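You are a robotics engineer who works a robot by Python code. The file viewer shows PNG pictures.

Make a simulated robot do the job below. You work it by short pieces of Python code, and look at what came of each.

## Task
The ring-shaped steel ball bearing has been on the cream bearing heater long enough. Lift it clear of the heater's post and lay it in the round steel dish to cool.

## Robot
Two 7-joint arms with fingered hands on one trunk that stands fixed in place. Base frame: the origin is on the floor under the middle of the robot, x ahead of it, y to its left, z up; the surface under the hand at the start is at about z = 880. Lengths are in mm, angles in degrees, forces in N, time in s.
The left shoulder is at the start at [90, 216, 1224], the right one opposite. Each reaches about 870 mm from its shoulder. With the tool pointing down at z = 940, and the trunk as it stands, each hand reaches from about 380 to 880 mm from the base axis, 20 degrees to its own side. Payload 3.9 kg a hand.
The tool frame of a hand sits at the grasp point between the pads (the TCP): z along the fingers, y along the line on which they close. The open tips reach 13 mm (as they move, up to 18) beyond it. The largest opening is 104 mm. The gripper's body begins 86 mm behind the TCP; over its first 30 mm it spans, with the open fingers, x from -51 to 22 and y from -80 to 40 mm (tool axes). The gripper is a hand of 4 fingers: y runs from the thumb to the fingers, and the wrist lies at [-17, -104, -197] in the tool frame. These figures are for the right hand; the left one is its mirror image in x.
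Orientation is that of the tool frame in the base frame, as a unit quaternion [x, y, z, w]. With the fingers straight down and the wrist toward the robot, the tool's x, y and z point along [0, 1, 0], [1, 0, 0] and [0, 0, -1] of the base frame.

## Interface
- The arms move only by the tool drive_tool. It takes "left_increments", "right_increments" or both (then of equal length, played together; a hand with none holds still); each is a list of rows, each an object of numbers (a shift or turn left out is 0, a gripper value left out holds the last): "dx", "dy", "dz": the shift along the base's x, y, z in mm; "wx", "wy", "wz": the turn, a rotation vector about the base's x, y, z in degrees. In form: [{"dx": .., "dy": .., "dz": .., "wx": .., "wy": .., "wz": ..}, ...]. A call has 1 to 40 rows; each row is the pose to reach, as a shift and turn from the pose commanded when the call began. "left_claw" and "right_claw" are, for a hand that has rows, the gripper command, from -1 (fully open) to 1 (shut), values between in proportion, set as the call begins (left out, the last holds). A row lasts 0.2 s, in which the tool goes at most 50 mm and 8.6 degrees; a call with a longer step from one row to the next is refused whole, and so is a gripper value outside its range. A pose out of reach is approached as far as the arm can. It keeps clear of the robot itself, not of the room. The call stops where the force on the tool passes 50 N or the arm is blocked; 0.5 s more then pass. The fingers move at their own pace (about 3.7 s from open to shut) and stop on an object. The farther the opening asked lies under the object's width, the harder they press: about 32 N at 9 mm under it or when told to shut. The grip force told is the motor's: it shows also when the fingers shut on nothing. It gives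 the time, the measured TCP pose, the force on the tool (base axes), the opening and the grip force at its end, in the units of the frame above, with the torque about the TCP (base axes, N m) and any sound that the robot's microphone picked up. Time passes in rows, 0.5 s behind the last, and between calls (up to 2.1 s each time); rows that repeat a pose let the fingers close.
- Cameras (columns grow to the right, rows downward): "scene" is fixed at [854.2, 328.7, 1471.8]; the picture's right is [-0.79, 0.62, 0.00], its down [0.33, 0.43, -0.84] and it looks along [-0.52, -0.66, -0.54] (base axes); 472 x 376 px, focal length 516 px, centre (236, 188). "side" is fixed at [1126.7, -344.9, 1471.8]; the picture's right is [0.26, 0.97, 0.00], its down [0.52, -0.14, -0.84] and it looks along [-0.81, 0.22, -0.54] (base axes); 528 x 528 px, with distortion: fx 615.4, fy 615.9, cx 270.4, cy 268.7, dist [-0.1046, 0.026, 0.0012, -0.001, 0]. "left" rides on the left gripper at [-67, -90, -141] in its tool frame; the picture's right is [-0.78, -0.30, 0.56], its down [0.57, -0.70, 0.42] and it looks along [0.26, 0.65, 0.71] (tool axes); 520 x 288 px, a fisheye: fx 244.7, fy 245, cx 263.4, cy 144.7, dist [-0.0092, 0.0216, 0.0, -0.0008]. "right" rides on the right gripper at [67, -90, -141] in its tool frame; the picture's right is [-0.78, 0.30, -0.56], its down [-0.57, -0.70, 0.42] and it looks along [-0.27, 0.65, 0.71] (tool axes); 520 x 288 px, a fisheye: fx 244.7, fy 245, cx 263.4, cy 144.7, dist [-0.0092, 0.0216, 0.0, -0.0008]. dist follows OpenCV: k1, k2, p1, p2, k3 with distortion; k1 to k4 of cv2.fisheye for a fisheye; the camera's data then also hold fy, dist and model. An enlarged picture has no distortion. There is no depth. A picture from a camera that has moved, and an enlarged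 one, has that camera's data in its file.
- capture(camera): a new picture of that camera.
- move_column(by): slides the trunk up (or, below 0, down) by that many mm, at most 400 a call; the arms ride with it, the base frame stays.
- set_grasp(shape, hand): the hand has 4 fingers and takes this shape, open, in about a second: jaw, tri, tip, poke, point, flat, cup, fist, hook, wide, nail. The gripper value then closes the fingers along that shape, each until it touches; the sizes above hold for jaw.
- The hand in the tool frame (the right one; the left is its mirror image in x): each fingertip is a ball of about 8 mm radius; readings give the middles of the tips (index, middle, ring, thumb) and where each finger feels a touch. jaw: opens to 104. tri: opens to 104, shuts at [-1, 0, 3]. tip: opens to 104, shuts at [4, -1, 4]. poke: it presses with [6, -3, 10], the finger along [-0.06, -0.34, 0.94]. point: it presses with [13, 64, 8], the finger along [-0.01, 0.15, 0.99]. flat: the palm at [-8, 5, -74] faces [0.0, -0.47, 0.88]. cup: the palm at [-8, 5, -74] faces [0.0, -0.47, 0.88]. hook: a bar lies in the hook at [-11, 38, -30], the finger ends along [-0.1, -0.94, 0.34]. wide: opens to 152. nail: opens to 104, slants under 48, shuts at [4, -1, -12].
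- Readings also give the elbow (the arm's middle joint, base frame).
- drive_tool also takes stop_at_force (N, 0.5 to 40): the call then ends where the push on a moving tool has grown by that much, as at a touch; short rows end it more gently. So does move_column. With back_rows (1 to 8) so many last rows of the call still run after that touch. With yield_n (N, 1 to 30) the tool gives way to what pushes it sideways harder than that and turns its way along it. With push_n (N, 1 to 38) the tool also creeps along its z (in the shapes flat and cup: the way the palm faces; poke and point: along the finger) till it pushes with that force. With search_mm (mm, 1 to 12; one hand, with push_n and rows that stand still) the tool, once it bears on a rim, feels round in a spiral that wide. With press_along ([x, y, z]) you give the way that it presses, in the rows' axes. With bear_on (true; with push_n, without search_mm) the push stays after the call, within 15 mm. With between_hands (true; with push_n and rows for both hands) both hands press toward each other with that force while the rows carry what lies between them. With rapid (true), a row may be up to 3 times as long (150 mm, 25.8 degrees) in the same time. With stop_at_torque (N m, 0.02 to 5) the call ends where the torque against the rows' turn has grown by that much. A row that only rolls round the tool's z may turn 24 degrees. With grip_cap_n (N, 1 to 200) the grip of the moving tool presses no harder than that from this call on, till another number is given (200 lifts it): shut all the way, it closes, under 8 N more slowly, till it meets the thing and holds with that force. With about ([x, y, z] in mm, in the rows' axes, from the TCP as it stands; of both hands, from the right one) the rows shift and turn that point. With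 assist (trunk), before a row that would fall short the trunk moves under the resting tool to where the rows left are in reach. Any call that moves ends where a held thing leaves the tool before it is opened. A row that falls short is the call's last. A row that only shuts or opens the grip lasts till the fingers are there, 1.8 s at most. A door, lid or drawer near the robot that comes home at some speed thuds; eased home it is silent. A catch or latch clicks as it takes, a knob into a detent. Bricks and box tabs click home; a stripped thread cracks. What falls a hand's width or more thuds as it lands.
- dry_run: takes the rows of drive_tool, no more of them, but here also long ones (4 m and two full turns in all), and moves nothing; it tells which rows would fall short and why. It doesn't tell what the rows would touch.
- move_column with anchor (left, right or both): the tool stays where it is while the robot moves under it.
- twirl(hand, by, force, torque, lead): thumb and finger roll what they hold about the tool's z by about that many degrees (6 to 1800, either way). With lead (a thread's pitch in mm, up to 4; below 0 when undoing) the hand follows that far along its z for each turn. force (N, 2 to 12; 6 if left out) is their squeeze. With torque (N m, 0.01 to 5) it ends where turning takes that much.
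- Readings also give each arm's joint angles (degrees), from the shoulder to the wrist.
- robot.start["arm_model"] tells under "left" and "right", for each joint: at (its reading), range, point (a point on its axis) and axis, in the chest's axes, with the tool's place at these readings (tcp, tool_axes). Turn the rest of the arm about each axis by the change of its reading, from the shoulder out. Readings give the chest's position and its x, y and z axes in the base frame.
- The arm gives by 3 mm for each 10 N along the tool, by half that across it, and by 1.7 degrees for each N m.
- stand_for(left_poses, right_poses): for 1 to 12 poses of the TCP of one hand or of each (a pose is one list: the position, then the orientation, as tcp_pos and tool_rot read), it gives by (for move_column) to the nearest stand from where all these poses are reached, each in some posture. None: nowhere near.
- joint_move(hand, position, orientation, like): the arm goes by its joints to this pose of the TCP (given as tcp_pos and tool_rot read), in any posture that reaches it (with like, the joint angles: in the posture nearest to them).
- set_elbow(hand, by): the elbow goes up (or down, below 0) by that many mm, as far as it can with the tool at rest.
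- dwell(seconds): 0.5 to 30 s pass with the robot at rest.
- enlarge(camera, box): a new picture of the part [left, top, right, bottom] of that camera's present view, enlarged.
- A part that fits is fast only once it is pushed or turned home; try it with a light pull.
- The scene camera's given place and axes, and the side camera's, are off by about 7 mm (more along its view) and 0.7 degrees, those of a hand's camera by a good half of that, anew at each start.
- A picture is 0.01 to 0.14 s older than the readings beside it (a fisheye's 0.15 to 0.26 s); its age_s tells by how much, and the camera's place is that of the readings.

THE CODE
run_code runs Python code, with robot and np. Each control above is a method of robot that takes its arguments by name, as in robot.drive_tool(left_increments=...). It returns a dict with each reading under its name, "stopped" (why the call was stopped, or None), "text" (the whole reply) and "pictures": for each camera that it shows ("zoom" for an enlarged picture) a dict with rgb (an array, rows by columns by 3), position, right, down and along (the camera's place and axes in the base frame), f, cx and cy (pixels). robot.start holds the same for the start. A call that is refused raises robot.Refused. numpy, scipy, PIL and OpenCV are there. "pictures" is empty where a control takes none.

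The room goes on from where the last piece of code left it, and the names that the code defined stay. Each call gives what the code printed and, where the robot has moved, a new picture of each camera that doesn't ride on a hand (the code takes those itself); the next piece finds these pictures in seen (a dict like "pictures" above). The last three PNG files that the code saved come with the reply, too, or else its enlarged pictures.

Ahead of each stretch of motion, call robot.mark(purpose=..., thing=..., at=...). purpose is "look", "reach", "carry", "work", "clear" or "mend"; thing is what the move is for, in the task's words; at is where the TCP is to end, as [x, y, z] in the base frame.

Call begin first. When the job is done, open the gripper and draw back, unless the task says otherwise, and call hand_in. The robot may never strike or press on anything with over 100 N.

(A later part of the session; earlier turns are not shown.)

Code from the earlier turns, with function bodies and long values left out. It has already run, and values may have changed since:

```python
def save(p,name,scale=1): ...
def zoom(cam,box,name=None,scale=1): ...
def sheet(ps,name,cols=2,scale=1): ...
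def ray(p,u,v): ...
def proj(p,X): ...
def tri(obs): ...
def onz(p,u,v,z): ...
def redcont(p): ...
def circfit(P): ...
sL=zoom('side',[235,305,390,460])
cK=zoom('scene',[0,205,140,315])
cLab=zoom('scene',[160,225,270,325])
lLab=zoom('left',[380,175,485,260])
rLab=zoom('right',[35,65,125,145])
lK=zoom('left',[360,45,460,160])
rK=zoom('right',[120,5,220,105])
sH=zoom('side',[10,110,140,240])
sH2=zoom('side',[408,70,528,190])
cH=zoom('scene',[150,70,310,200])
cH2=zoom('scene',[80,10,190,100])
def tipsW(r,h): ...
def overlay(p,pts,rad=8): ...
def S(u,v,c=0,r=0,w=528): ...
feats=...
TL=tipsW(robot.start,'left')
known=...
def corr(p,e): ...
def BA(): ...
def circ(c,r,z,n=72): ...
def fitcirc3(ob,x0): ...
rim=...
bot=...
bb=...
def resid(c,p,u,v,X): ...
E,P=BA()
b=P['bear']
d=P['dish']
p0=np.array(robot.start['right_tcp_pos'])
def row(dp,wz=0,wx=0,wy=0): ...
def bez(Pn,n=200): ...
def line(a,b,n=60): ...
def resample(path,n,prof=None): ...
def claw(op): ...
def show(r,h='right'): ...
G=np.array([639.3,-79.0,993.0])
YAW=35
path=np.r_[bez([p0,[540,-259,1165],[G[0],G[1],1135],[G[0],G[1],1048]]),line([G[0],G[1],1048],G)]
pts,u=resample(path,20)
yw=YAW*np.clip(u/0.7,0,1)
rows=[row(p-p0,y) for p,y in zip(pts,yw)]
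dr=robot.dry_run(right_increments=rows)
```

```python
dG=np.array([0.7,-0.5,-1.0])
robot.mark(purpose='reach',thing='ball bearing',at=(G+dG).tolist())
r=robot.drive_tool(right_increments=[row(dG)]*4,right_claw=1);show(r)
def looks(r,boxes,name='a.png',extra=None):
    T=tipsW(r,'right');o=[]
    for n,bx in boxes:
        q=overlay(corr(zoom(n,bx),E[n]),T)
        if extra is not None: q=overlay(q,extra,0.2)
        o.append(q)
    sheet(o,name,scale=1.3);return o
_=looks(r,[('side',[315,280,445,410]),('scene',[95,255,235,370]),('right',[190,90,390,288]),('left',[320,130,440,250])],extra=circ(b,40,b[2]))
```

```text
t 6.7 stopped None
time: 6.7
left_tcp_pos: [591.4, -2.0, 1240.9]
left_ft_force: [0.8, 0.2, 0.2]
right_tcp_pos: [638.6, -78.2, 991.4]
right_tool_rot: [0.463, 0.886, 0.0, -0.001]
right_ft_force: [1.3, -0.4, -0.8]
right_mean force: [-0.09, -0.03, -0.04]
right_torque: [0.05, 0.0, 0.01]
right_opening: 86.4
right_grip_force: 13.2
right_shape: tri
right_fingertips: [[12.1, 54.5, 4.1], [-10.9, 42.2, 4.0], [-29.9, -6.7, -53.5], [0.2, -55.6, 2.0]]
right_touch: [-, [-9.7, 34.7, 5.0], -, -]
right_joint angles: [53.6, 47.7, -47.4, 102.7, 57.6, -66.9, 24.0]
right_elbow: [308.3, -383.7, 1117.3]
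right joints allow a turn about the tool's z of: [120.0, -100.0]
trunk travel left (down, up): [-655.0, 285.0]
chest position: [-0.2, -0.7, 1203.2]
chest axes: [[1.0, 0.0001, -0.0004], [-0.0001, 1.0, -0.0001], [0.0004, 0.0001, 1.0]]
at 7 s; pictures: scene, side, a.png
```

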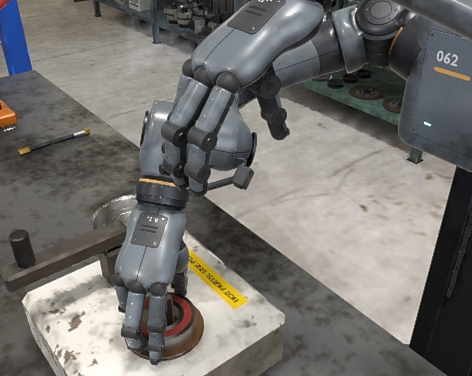

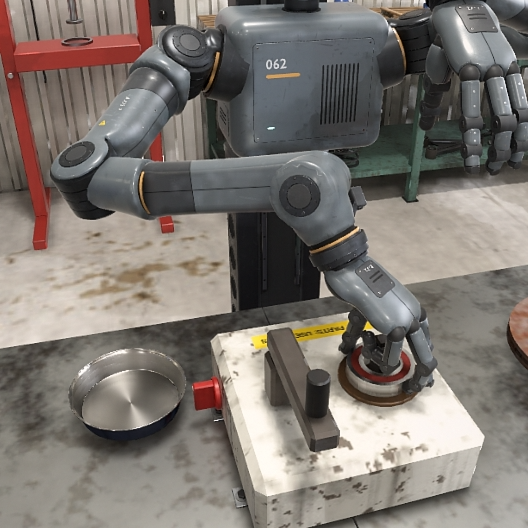

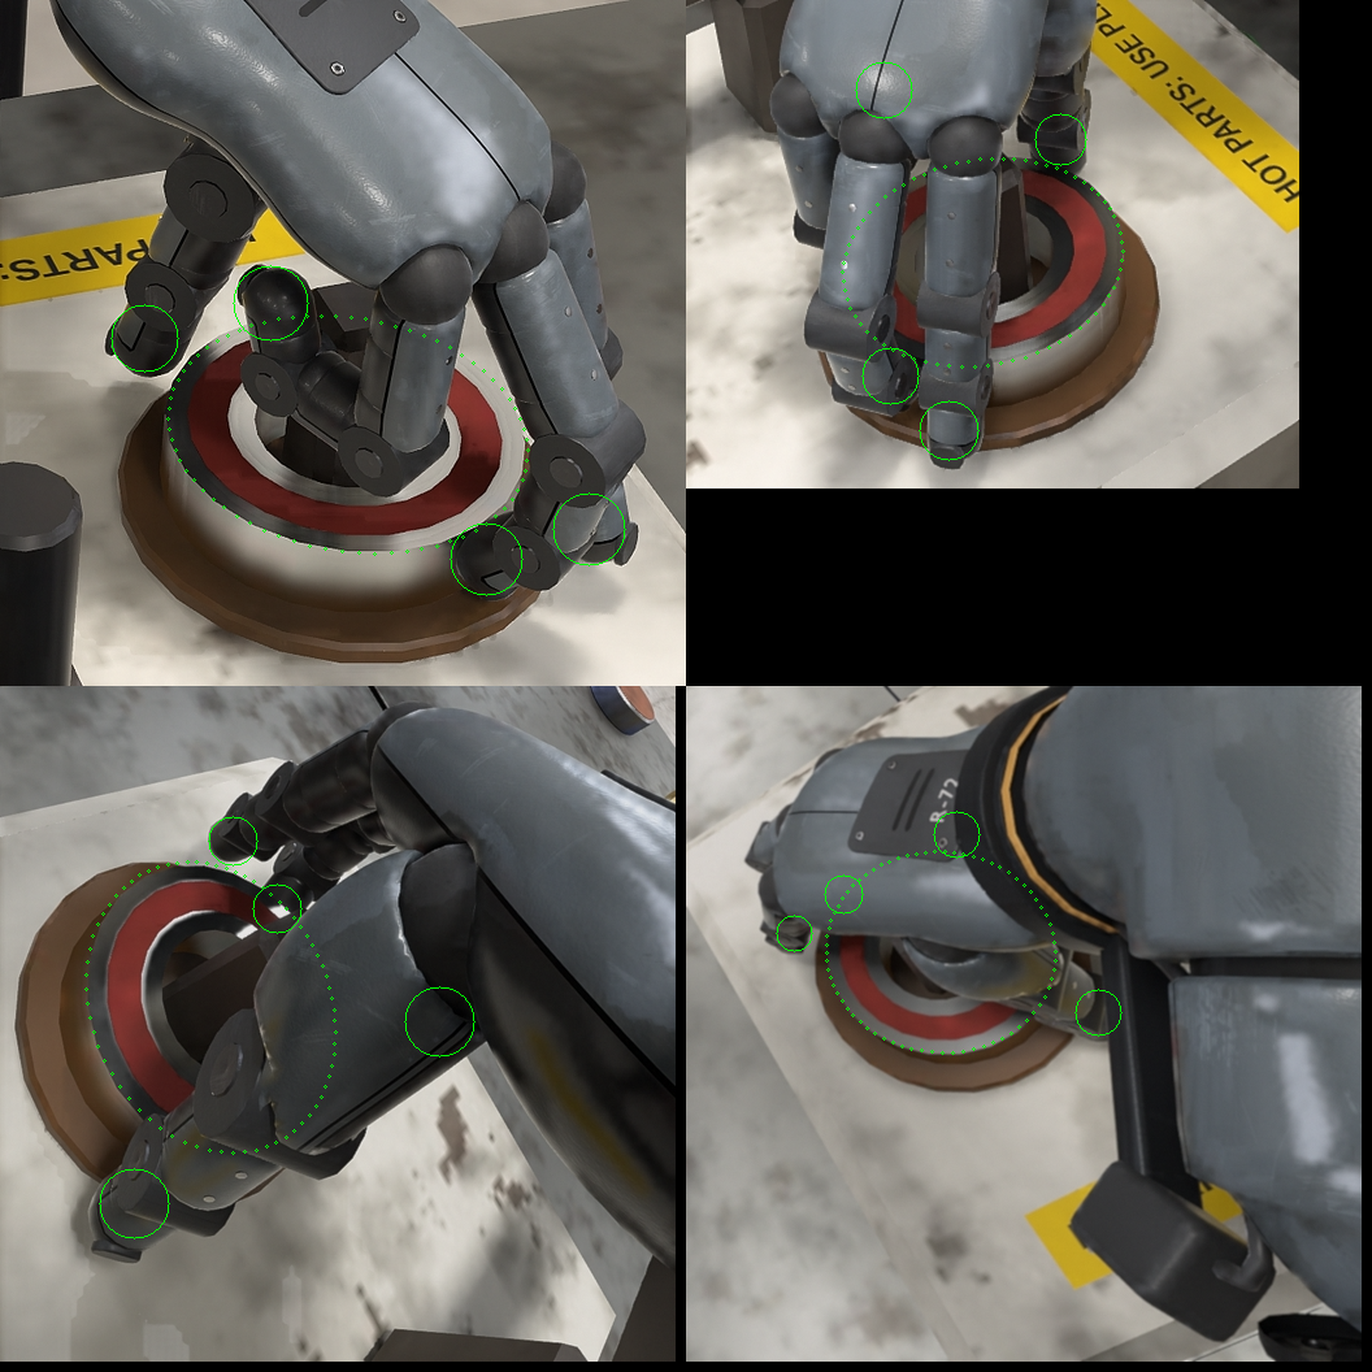

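```python
r=robot.dwell(seconds=1.0);show(r)
_=looks(r,[('side',[315,280,445,410]),('scene',[95,255,235,370]),('right',[190,90,390,288]),('left',[320,130,440,250])],extra=circ(b,40,b[2]))
```

```text
t 7.9 stopped None
time: 7.9
left_tcp_pos: [591.1, -2.1, 1241.1]
left_ft_force: [0.4, -0.5, -0.1]
right_tcp_pos: [638.1, -78.3, 991.3]
right_tool_rot: [0.463, 0.886, 0.001, 0.0]
right_ft_force: [-0.5, 0.0, -0.1]
right_mean force: [-0.87, -0.11, 0.09]
right_torque: [-0.02, -0.02, 0.0]
right_opening: 85.8
right_grip_force: 32.4
right_shape: tri
right_fingertips: [[11.3, 42.8, 7.0], [-10.9, 42.2, 4.0], [-29.5, -5.6, -64.3], [0.2, -41.6, 4.8]]
right_touch: [[7.3, 38.3, 0.7], [-10.8, 37.0, 4.2], -, [-0.6, -36.6, 1.2]]
right_joint angles: [53.5, 47.7, -47.4, 102.9, 57.5, -66.8, 24.0]
right_elbow: [308.3, -383.7, 1117.3]
trunk travel left (down, up): [-655.0, 285.0]
chest position: [-0.5, -0.8, 1203.2]
chest axes: [[1.0, 0.0, -0.0002], [0.0, 1.0, 0.0], [0.0002, 0.0, 1.0]]
at 8 s; pictures: scene, side, a.png
```

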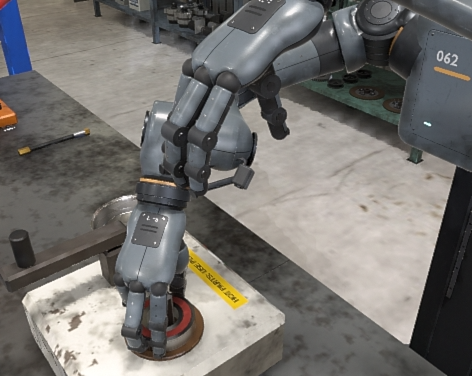

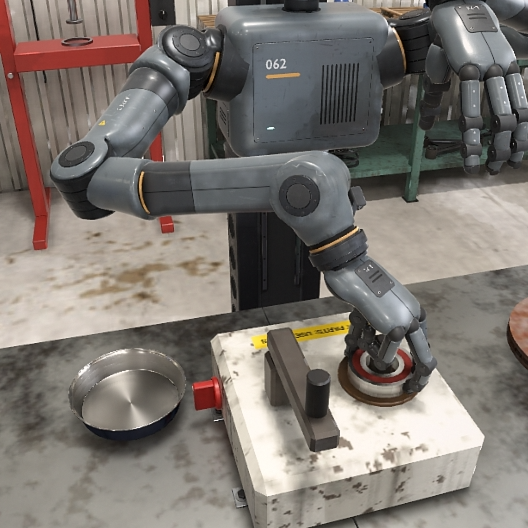

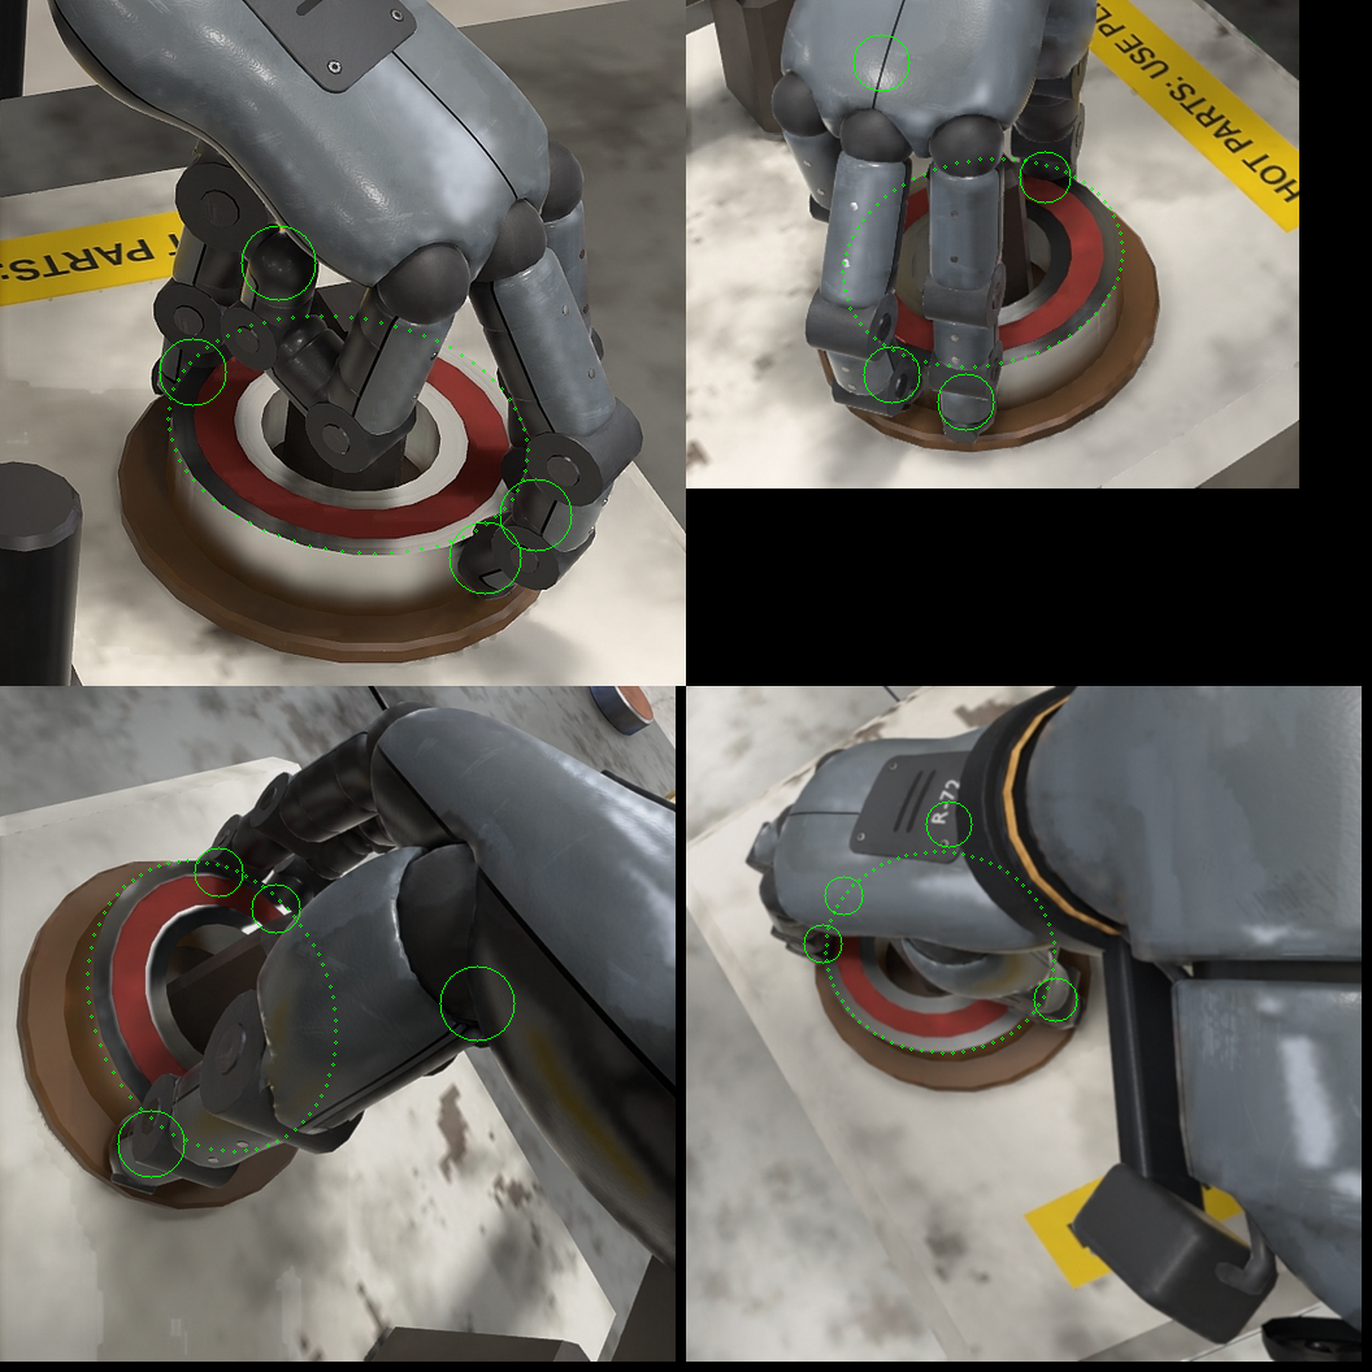

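```python
C=G+dG
robot.mark(purpose='carry',thing='ball bearing',at=(C+[0,0,74]).tolist())
r=robot.drive_tool(right_increments=[row([0,0,z]) for z in (3,9,18,30,43,56,67,74)]);show(r)
C=C+[0,0,74]
t=np.array(r['right_tcp_pos'])
o=looks(r,[('side',[320,250,460,390]),('scene',[80,220,240,360]),('right',[190,90,390,288]),('left',[320,130,440,250])],extra=np.r_[circ(t+[1.5,-0.5,0],40,t[2]+2.5),circ(t+[1.5,-0.5,0],40,t[2]-15.5)])
```

```text
t 9.9 stopped None
time: 9.9
left_tcp_pos: [591.7, -2.0, 1240.8]
left_ft_force: [-0.8, -0.3, 0.1]
right_tcp_pos: [640.1, -78.1, 1064.6]
right_tool_rot: [0.463, 0.886, -0.001, -0.001]
right_ft_force: [-0.1, 0.0, -3.8]
right_torque: [0.01, 0.0, 0.0]
right_opening: 85.8
right_grip_force: 32.2
right_shape: tri
right_fingertips: [[11.3, 42.8, 7.0], [-10.9, 42.2, 4.0], [-30.0, -4.9, -64.5], [0.2, -41.6, 4.8]]
right_touch: [[8.2, 37.1, 0.6], [-10.2, 37.3, 3.9], -, [-0.8, -36.2, 0.8]]
right_joint angles: [60.6, 49.5, -44.1, 103.1, 64.6, -73.3, 24.1]
right_elbow: [318.2, -382.5, 1150.6]
right joints allow a turn about the tool's z of: [50.0, -100.0]
trunk travel left (down, up): [-655.0, 285.0]
chest position: [0.0, -0.8, 1203.0]
chest axes: [[1.0, 0.0, -0.0007], [0.0, 1.0, 0.0], [0.0007, 0.0, 1.0]]
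at 10 s; pictures: scene, side, a.png
```

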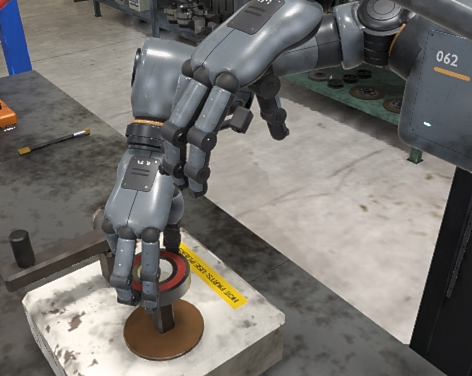

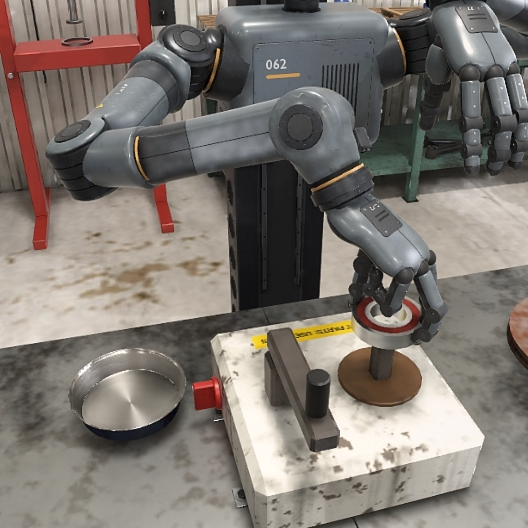

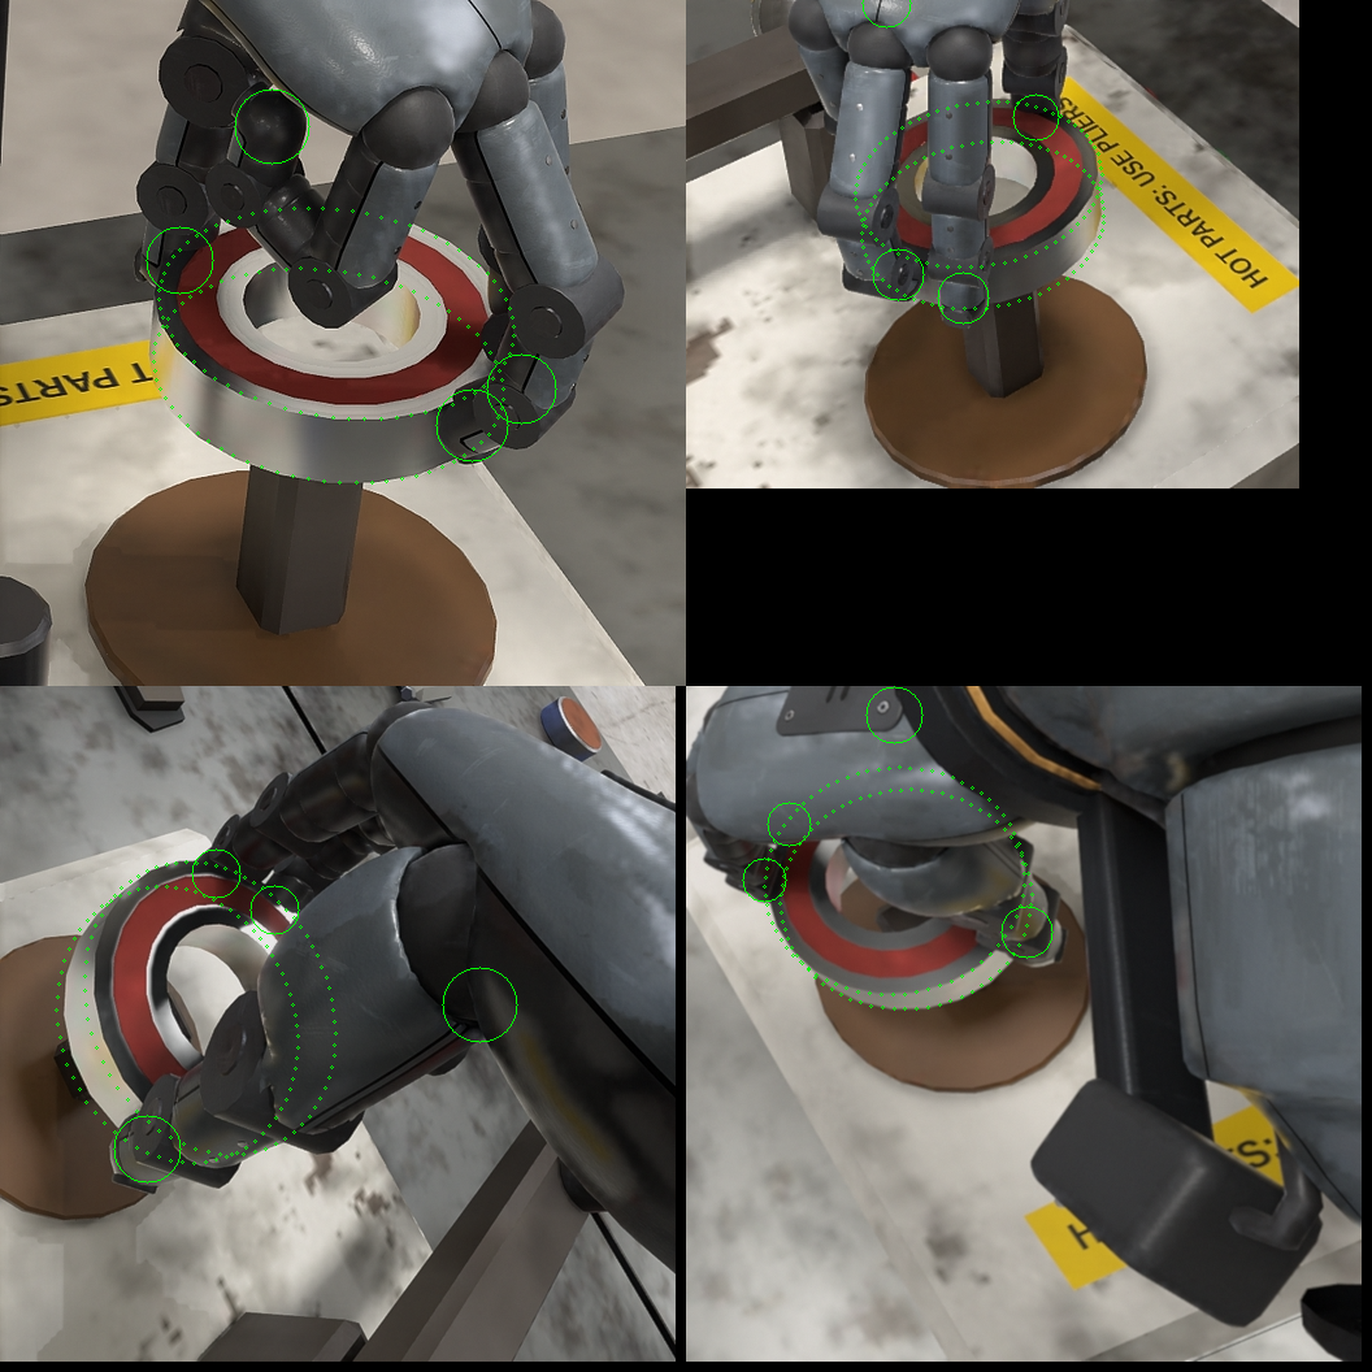

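```python
D=np.array([523.8,-373.5,916.0])
path=np.r_[bez([C,[545,-135,1112],[D[0],D[1],1110],[D[0],D[1],955]]),line([D[0],D[1],955],D)]
pts,u=resample(path,22)
yw=-30*np.clip((u-0.08)/0.7,0,1)
rows=[row(p-C,y) for p,y in zip(pts,yw)]
print(np.c_[pts,yw].round(0).astype(int).tolist())
dr=robot.dry_run(right_increments=rows);print(dr['text'])
if 'every row is in reach' in dr['text']:
    robot.mark(purpose='carry',thing='ball bearing',at=[D[0],D[1],908.0])
    r=robot.drive_tool(right_increments=rows);show(r)
    t=np.array(r['right_tcp_pos'])
    if r['stopped'] is None and r['right_opening']>75 and np.linalg.norm(t-D)<4:
        r=robot.drive_tool(right_increments=[row([0,0,-z]) for z in (2.5,4.5,6,7,8,9,10,11,12)],stop_at_force=3.5);show(r)
    t=np.array(r['right_tcp_pos'])
    o=looks(r,[('side',[55,315,205,465]),('scene',[80,165,190,265]),('right',[190,90,390,288]),('left',[470,90,520,210])],extra=np.r_[circ(t+[1.2,-1,0],40,t[2]+2.5),circ(t+[1.2,-1,0],40,t[2]-15.5)])
```

```text
[[638, -81, 1067, 0], [633, -84, 1069, 0], [625, -90, 1073, 0], [615, -100, 1078, 0], [603, -114, 1083, -2], [591, -132, 1087, -4], [579, -154, 1090, -6], [568, -179, 1092, -9], [558, -207, 1091, -12], [549, -236, 1088, -15], [542, -266, 1081, -18], [536, -294, 1071, -21], [531, -321, 1056, -24], [528, -343, 1037, -27], [525, -359, 1015, -30], [524, -369, 991, -30], [524, -373, 970, -30], [524, -374, 951, -30], [524, -374, 936, -30], [524, -374, 925, -30], [524, -374, 918, -30], [524, -374, 916, -30]]
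every row is in reach
right fingertips at the last pose, as now bent (base frame): [[565.0, -358.0, 908.0], [566.0, -380.0, 911.0], [520.0, -403.0, 979.0], [481.0, -376.0, 910.0]]
t 15.4 stopped None
time: 15.4
left_tcp_pos: [591.4, -2.5, 1241.0]
left_ft_force: [-0.2, 0.5, -0.6]
right_tcp_pos: [522.3, -372.1, 914.3]
right_tool_rot: [0.675, 0.737, 0.001, 0.001]
right_ft_force: [0.4, 0.3, -3.6]
right_torque: [0.0, 0.01, 0.0]
right_opening: 85.3
right_grip_force: 32.1
right_shape: tri
right_fingertips: [[11.5, 41.2, 6.4], [-10.9, 42.2, 4.0], [-30.0, -4.9, -64.5], [-1.3, -41.8, 5.2]]
right_touch: [[8.4, 36.8, 0.6], [-9.9, 37.0, 3.7], -, [-2.0, -37.8, 1.9]]
right_joint angles: [-3.7, 84.6, -14.3, 122.2, 52.5, -46.6, 39.5]
right_elbow: [89.8, -511.1, 1167.1]
right joints allow a turn about the tool's z of: [130.0, -200.0]
trunk travel left (down, up): [-655.0, 285.0]
chest position: [-0.3, -1.2, 1202.7]
chest axes: [[1.0, 0.0, -0.0004], [0.0, 1.0, 0.0004], [0.0004, -0.0004, 1.0]]
t 17.2 stopped stopped in row 7 (right hand): the force on the tool changed by as much as was asked; the commanded pose now lies on the row's line, as far along as the tool got
time: 17.2
left_tcp_pos: [591.2, -2.2, 1241.0]
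left_ft_force: [0.2, -0.4, 0.4]
right_tcp_pos: [522.1, -371.7, 908.1]
right_tool_rot: [0.675, 0.737, 0.0, 0.002]
right_ft_force: [0.1, 0.8, -1.7]
right_torque: [-0.04, -0.06, 0.0]
right_opening: 84.4
right_grip_force: 31.8
right_shape: tri
right_fingertips: [[10.2, 42.2, 6.0], [-10.9, 41.8, 4.0], [-30.0, -4.9, -64.5], [-0.4, -41.9, 4.8]]
right_touch: [[8.9, 38.1, 3.7], [-10.0, 37.3, 4.4], -, [-1.5, -36.6, 2.2]]
right_joint angles: [-3.4, 83.7, -15.3, 121.8, 51.3, -46.4, 39.5]
right_elbow: [91.0, -511.1, 1162.7]
right joints allow a turn about the tool's z of: [130.0, -200.0]
trunk travel left (down, up): [-655.0, 285.0]
chest position: [-0.4, -1.0, 1202.7]
chest axes: [[1.0, 0.0, -0.0002], [0.0, 1.0, 0.0002], [0.0002, -0.0002, 1.0]]
stopped in row 7 (right hand): the force on the tool changed by as much as was asked; the commanded pose now lies on the row's line, as far along as the tool got
at 17 s; pictures: scene, side, a.png
```

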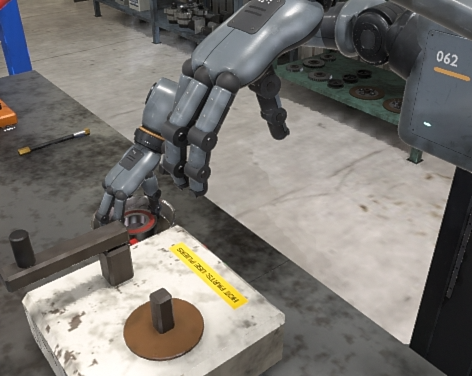

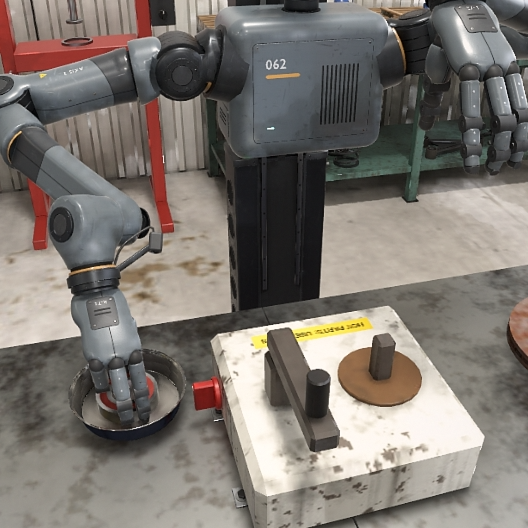

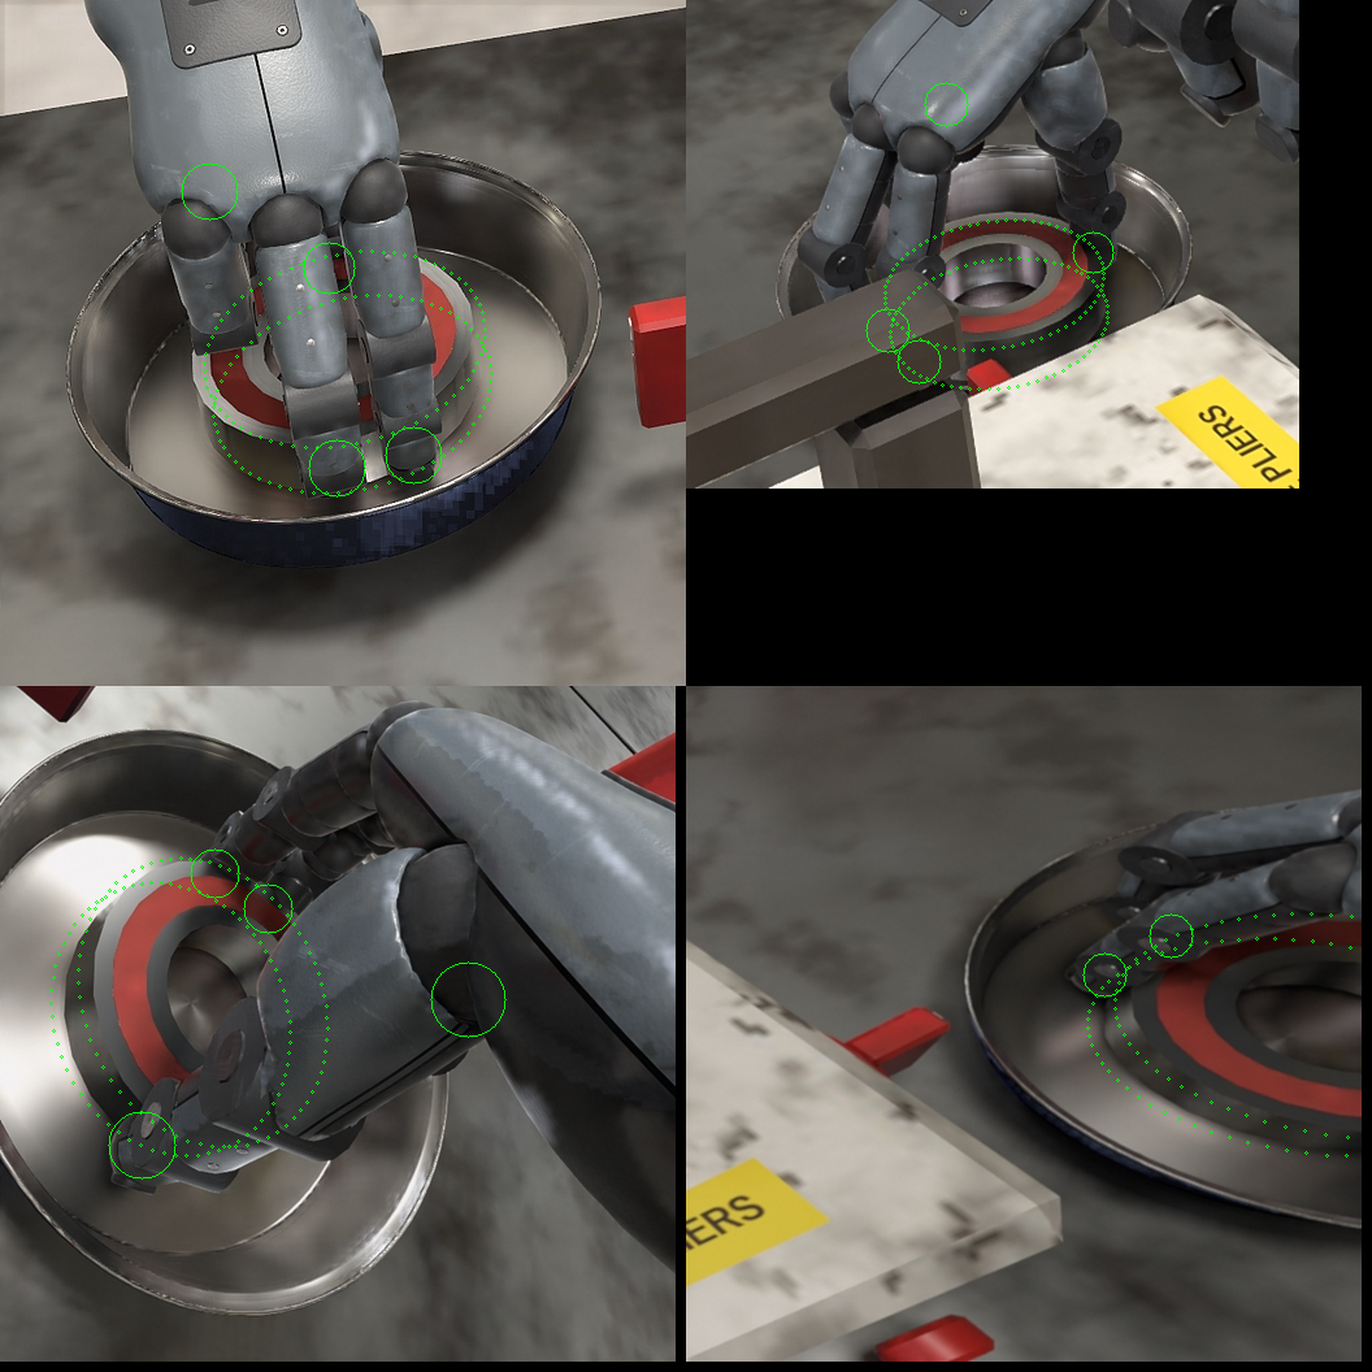

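```python
robot.mark(purpose='clear',thing='ball bearing',at=[495.0,-385.0,1075.0])
r=robot.drive_tool(right_increments=[row([0,0,0])]*5,right_claw=claw(92));show(r)
ft=np.array(r['right_fingertips'])
print(r.get('right_touch'))
if min(ft[0,1],ft[1,1],-ft[3,1])>49 and r['right_grip_force']<3:
    path=np.r_[line([0,0,0],[0,0,45]),bez([[0,0,45],[0,0,90],[-10,-4,130],[-29,-11,167]])]
    pts,u=resample(path,10)
    r=robot.drive_tool(right_increments=[row(p) for p in pts]);show(r)
o=[zoom('side',[55,315,205,465]),zoom('scene',[80,165,190,265]),zoom('right',[170,90,370,288]),zoom('side',[185,290,495,528])]
sheet(o,'a.png',scale=1.3)
```

```text
t 19.3 stopped None
time: 19.3
left_tcp_pos: [591.1, -2.3, 1241.1]
left_ft_force: [0.0, -0.1, -0.3]
right_tcp_pos: [522.7, -371.6, 909.3]
right_tool_rot: [0.675, 0.737, 0.0, 0.0]
right_ft_force: [-1.1, 0.5, -1.0]
right_mean force: [-0.03, 0.08, -0.45]
right_torque: [0.01, -0.01, 0.02]
right_opening: 87.4
right_grip_force: 0.0
right_shape: tri
right_fingertips: [[10.5, 45.7, 6.3], [-11.4, 45.2, 4.0], [-30.0, -4.9, -64.5], [0.1, -44.8, 5.1]]
right_touch: [-, -, -, [-1.5, -36.2, -0.3]]
right_joint angles: [-3.5, 83.7, -15.3, 121.9, 51.3, -46.5, 39.5]
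right_elbow: [91.0, -511.1, 1162.7]
right joints allow a turn about the tool's z of: [130.0, -200.0]
trunk travel left (down, up): [-655.0, 285.0]
chest position: [-0.6, -0.9, 1202.7]
chest axes: [[1.0, -0.0001, -0.0001], [0.0001, 1.0, 0.0001], [0.0001, -0.0001, 1.0]]
[None, None, None, [-1.5, -36.2, -0.3]]
at 19 s; pictures: scene, side, a.png
```

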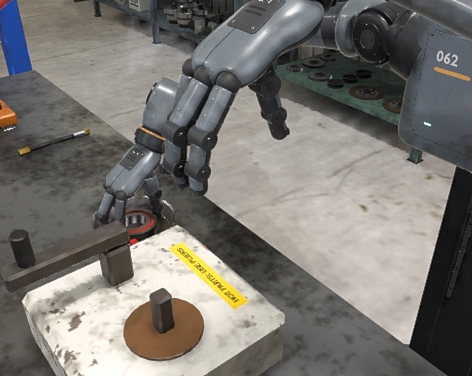

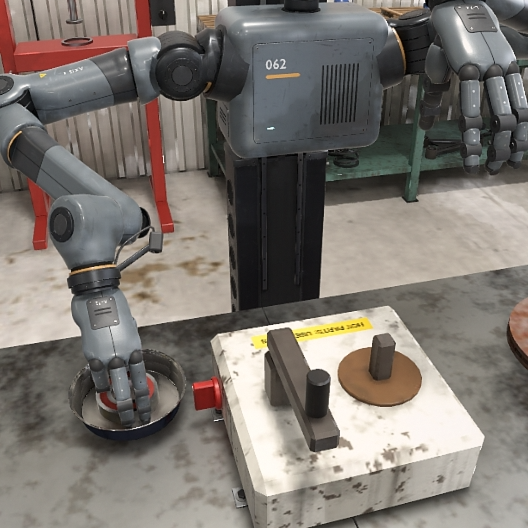

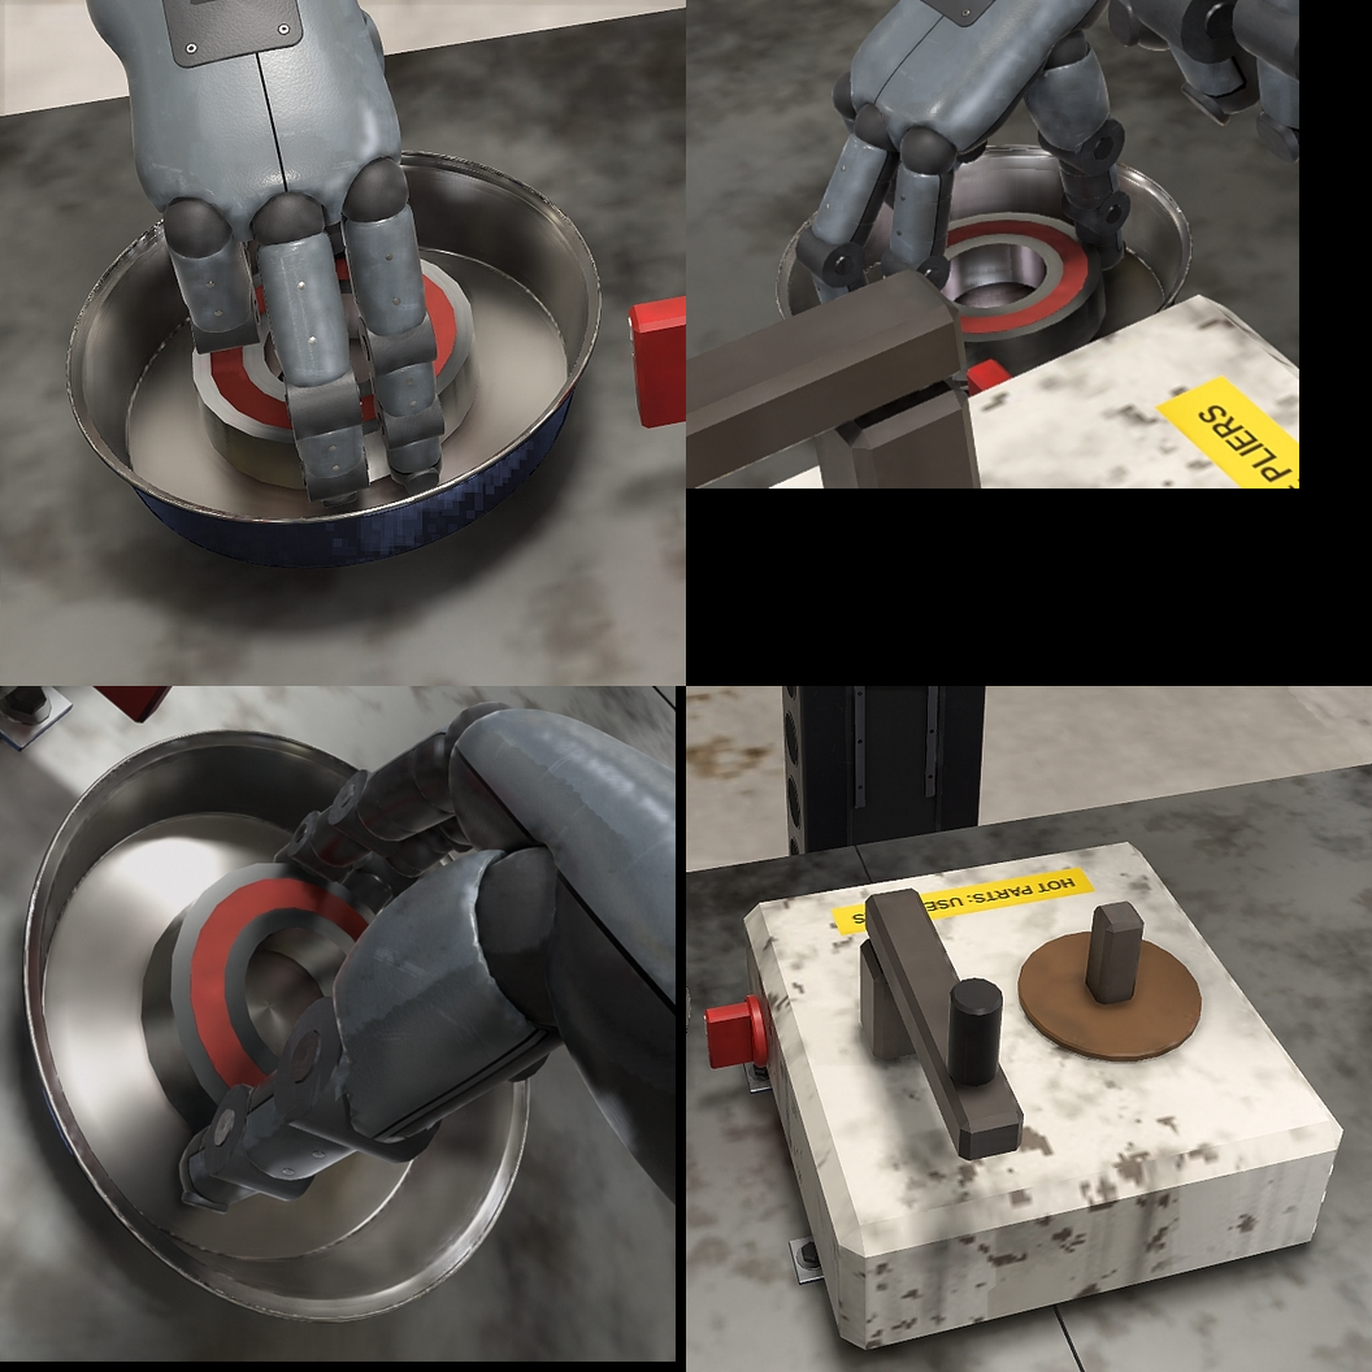

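```python
robot.mark(purpose='clear',thing='ball bearing',at=[495.0,-385.0,1075.0])
path=np.r_[line([0,0,0],[0,0,45]),bez([[0,0,45],[0,0,90],[-10,-4,130],[-29,-11,167]])]
pts,u=resample(path,11)
r=robot.drive_tool(right_increments=[row([0,0,0])]*2+[row(p) for p in pts],right_claw=claw(96));show(r)
o=[zoom('side',[55,325,195,465]),zoom('scene',[80,175,190,265]),zoom('right',[130,110,330,288]),zoom('side',[185,290,495,528])]
o[0]=overlay(corr(o[0],E['side']),circ([524.9,-373.9],75.5,921.3),0.2)
sheet(o,'a.png',scale=1.3)
```

```text
t 23.8 stopped None
time: 23.8
left_tcp_pos: [591.1, -2.3, 1241.1]
left_ft_force: [0.3, -0.5, 1.3]
right_tcp_pos: [493.0, -384.5, 1075.1]
right_tool_rot: [0.675, 0.737, 0.001, 0.001]
right_ft_force: [-0.2, -0.5, -0.2]
right_torque: [0.03, 0.02, -0.02]
right_opening: 94.1
right_grip_force: 0.0
right_shape: tri
right_fingertips: [[11.5, 54.7, 3.9], [-10.3, 56.0, 2.9], [-30.3, -7.3, -54.3], [-0.2, -55.4, 1.8]]
right_joint angles: [-18.2, 87.0, 27.0, 128.4, 76.6, -66.0, 29.8]
right_elbow: [63.3, -513.6, 1199.1]
right joints allow a turn about the tool's z of: [140.0, -200.0]
trunk travel left (down, up): [-655.0, 285.0]
chest position: [-0.5, -0.9, 1202.8]
chest axes: [[1.0, 0.0, -0.0001], [0.0, 1.0, 0.0001], [0.0001, -0.0001, 1.0]]
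at 24 s; pictures: scene, side, a.png
```

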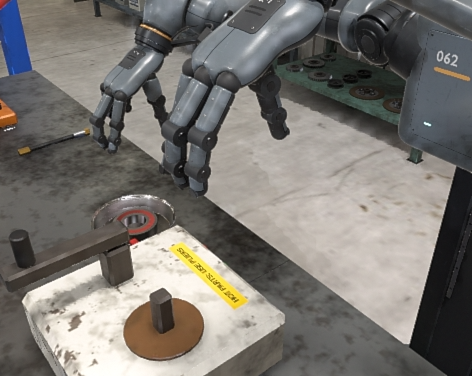

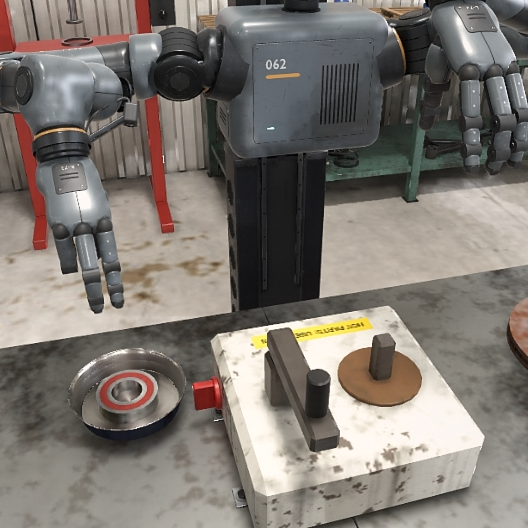

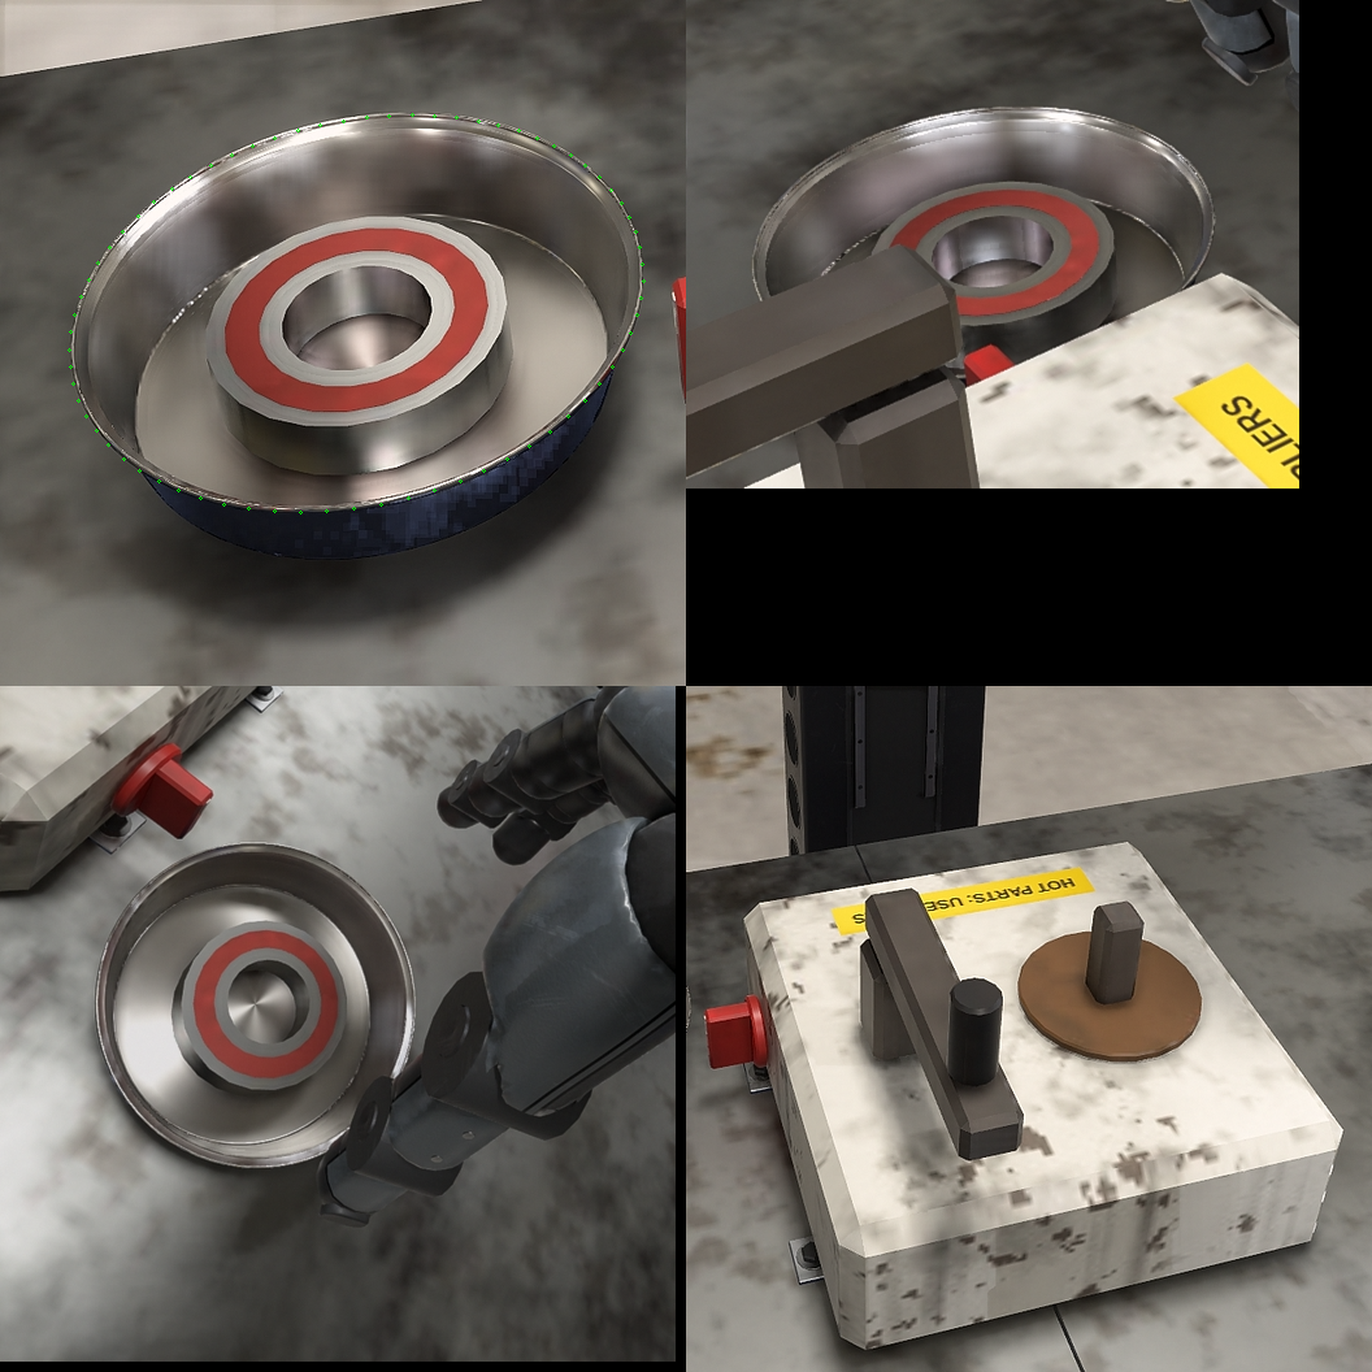

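Request:
hand_in()

```text
Handed in.
```

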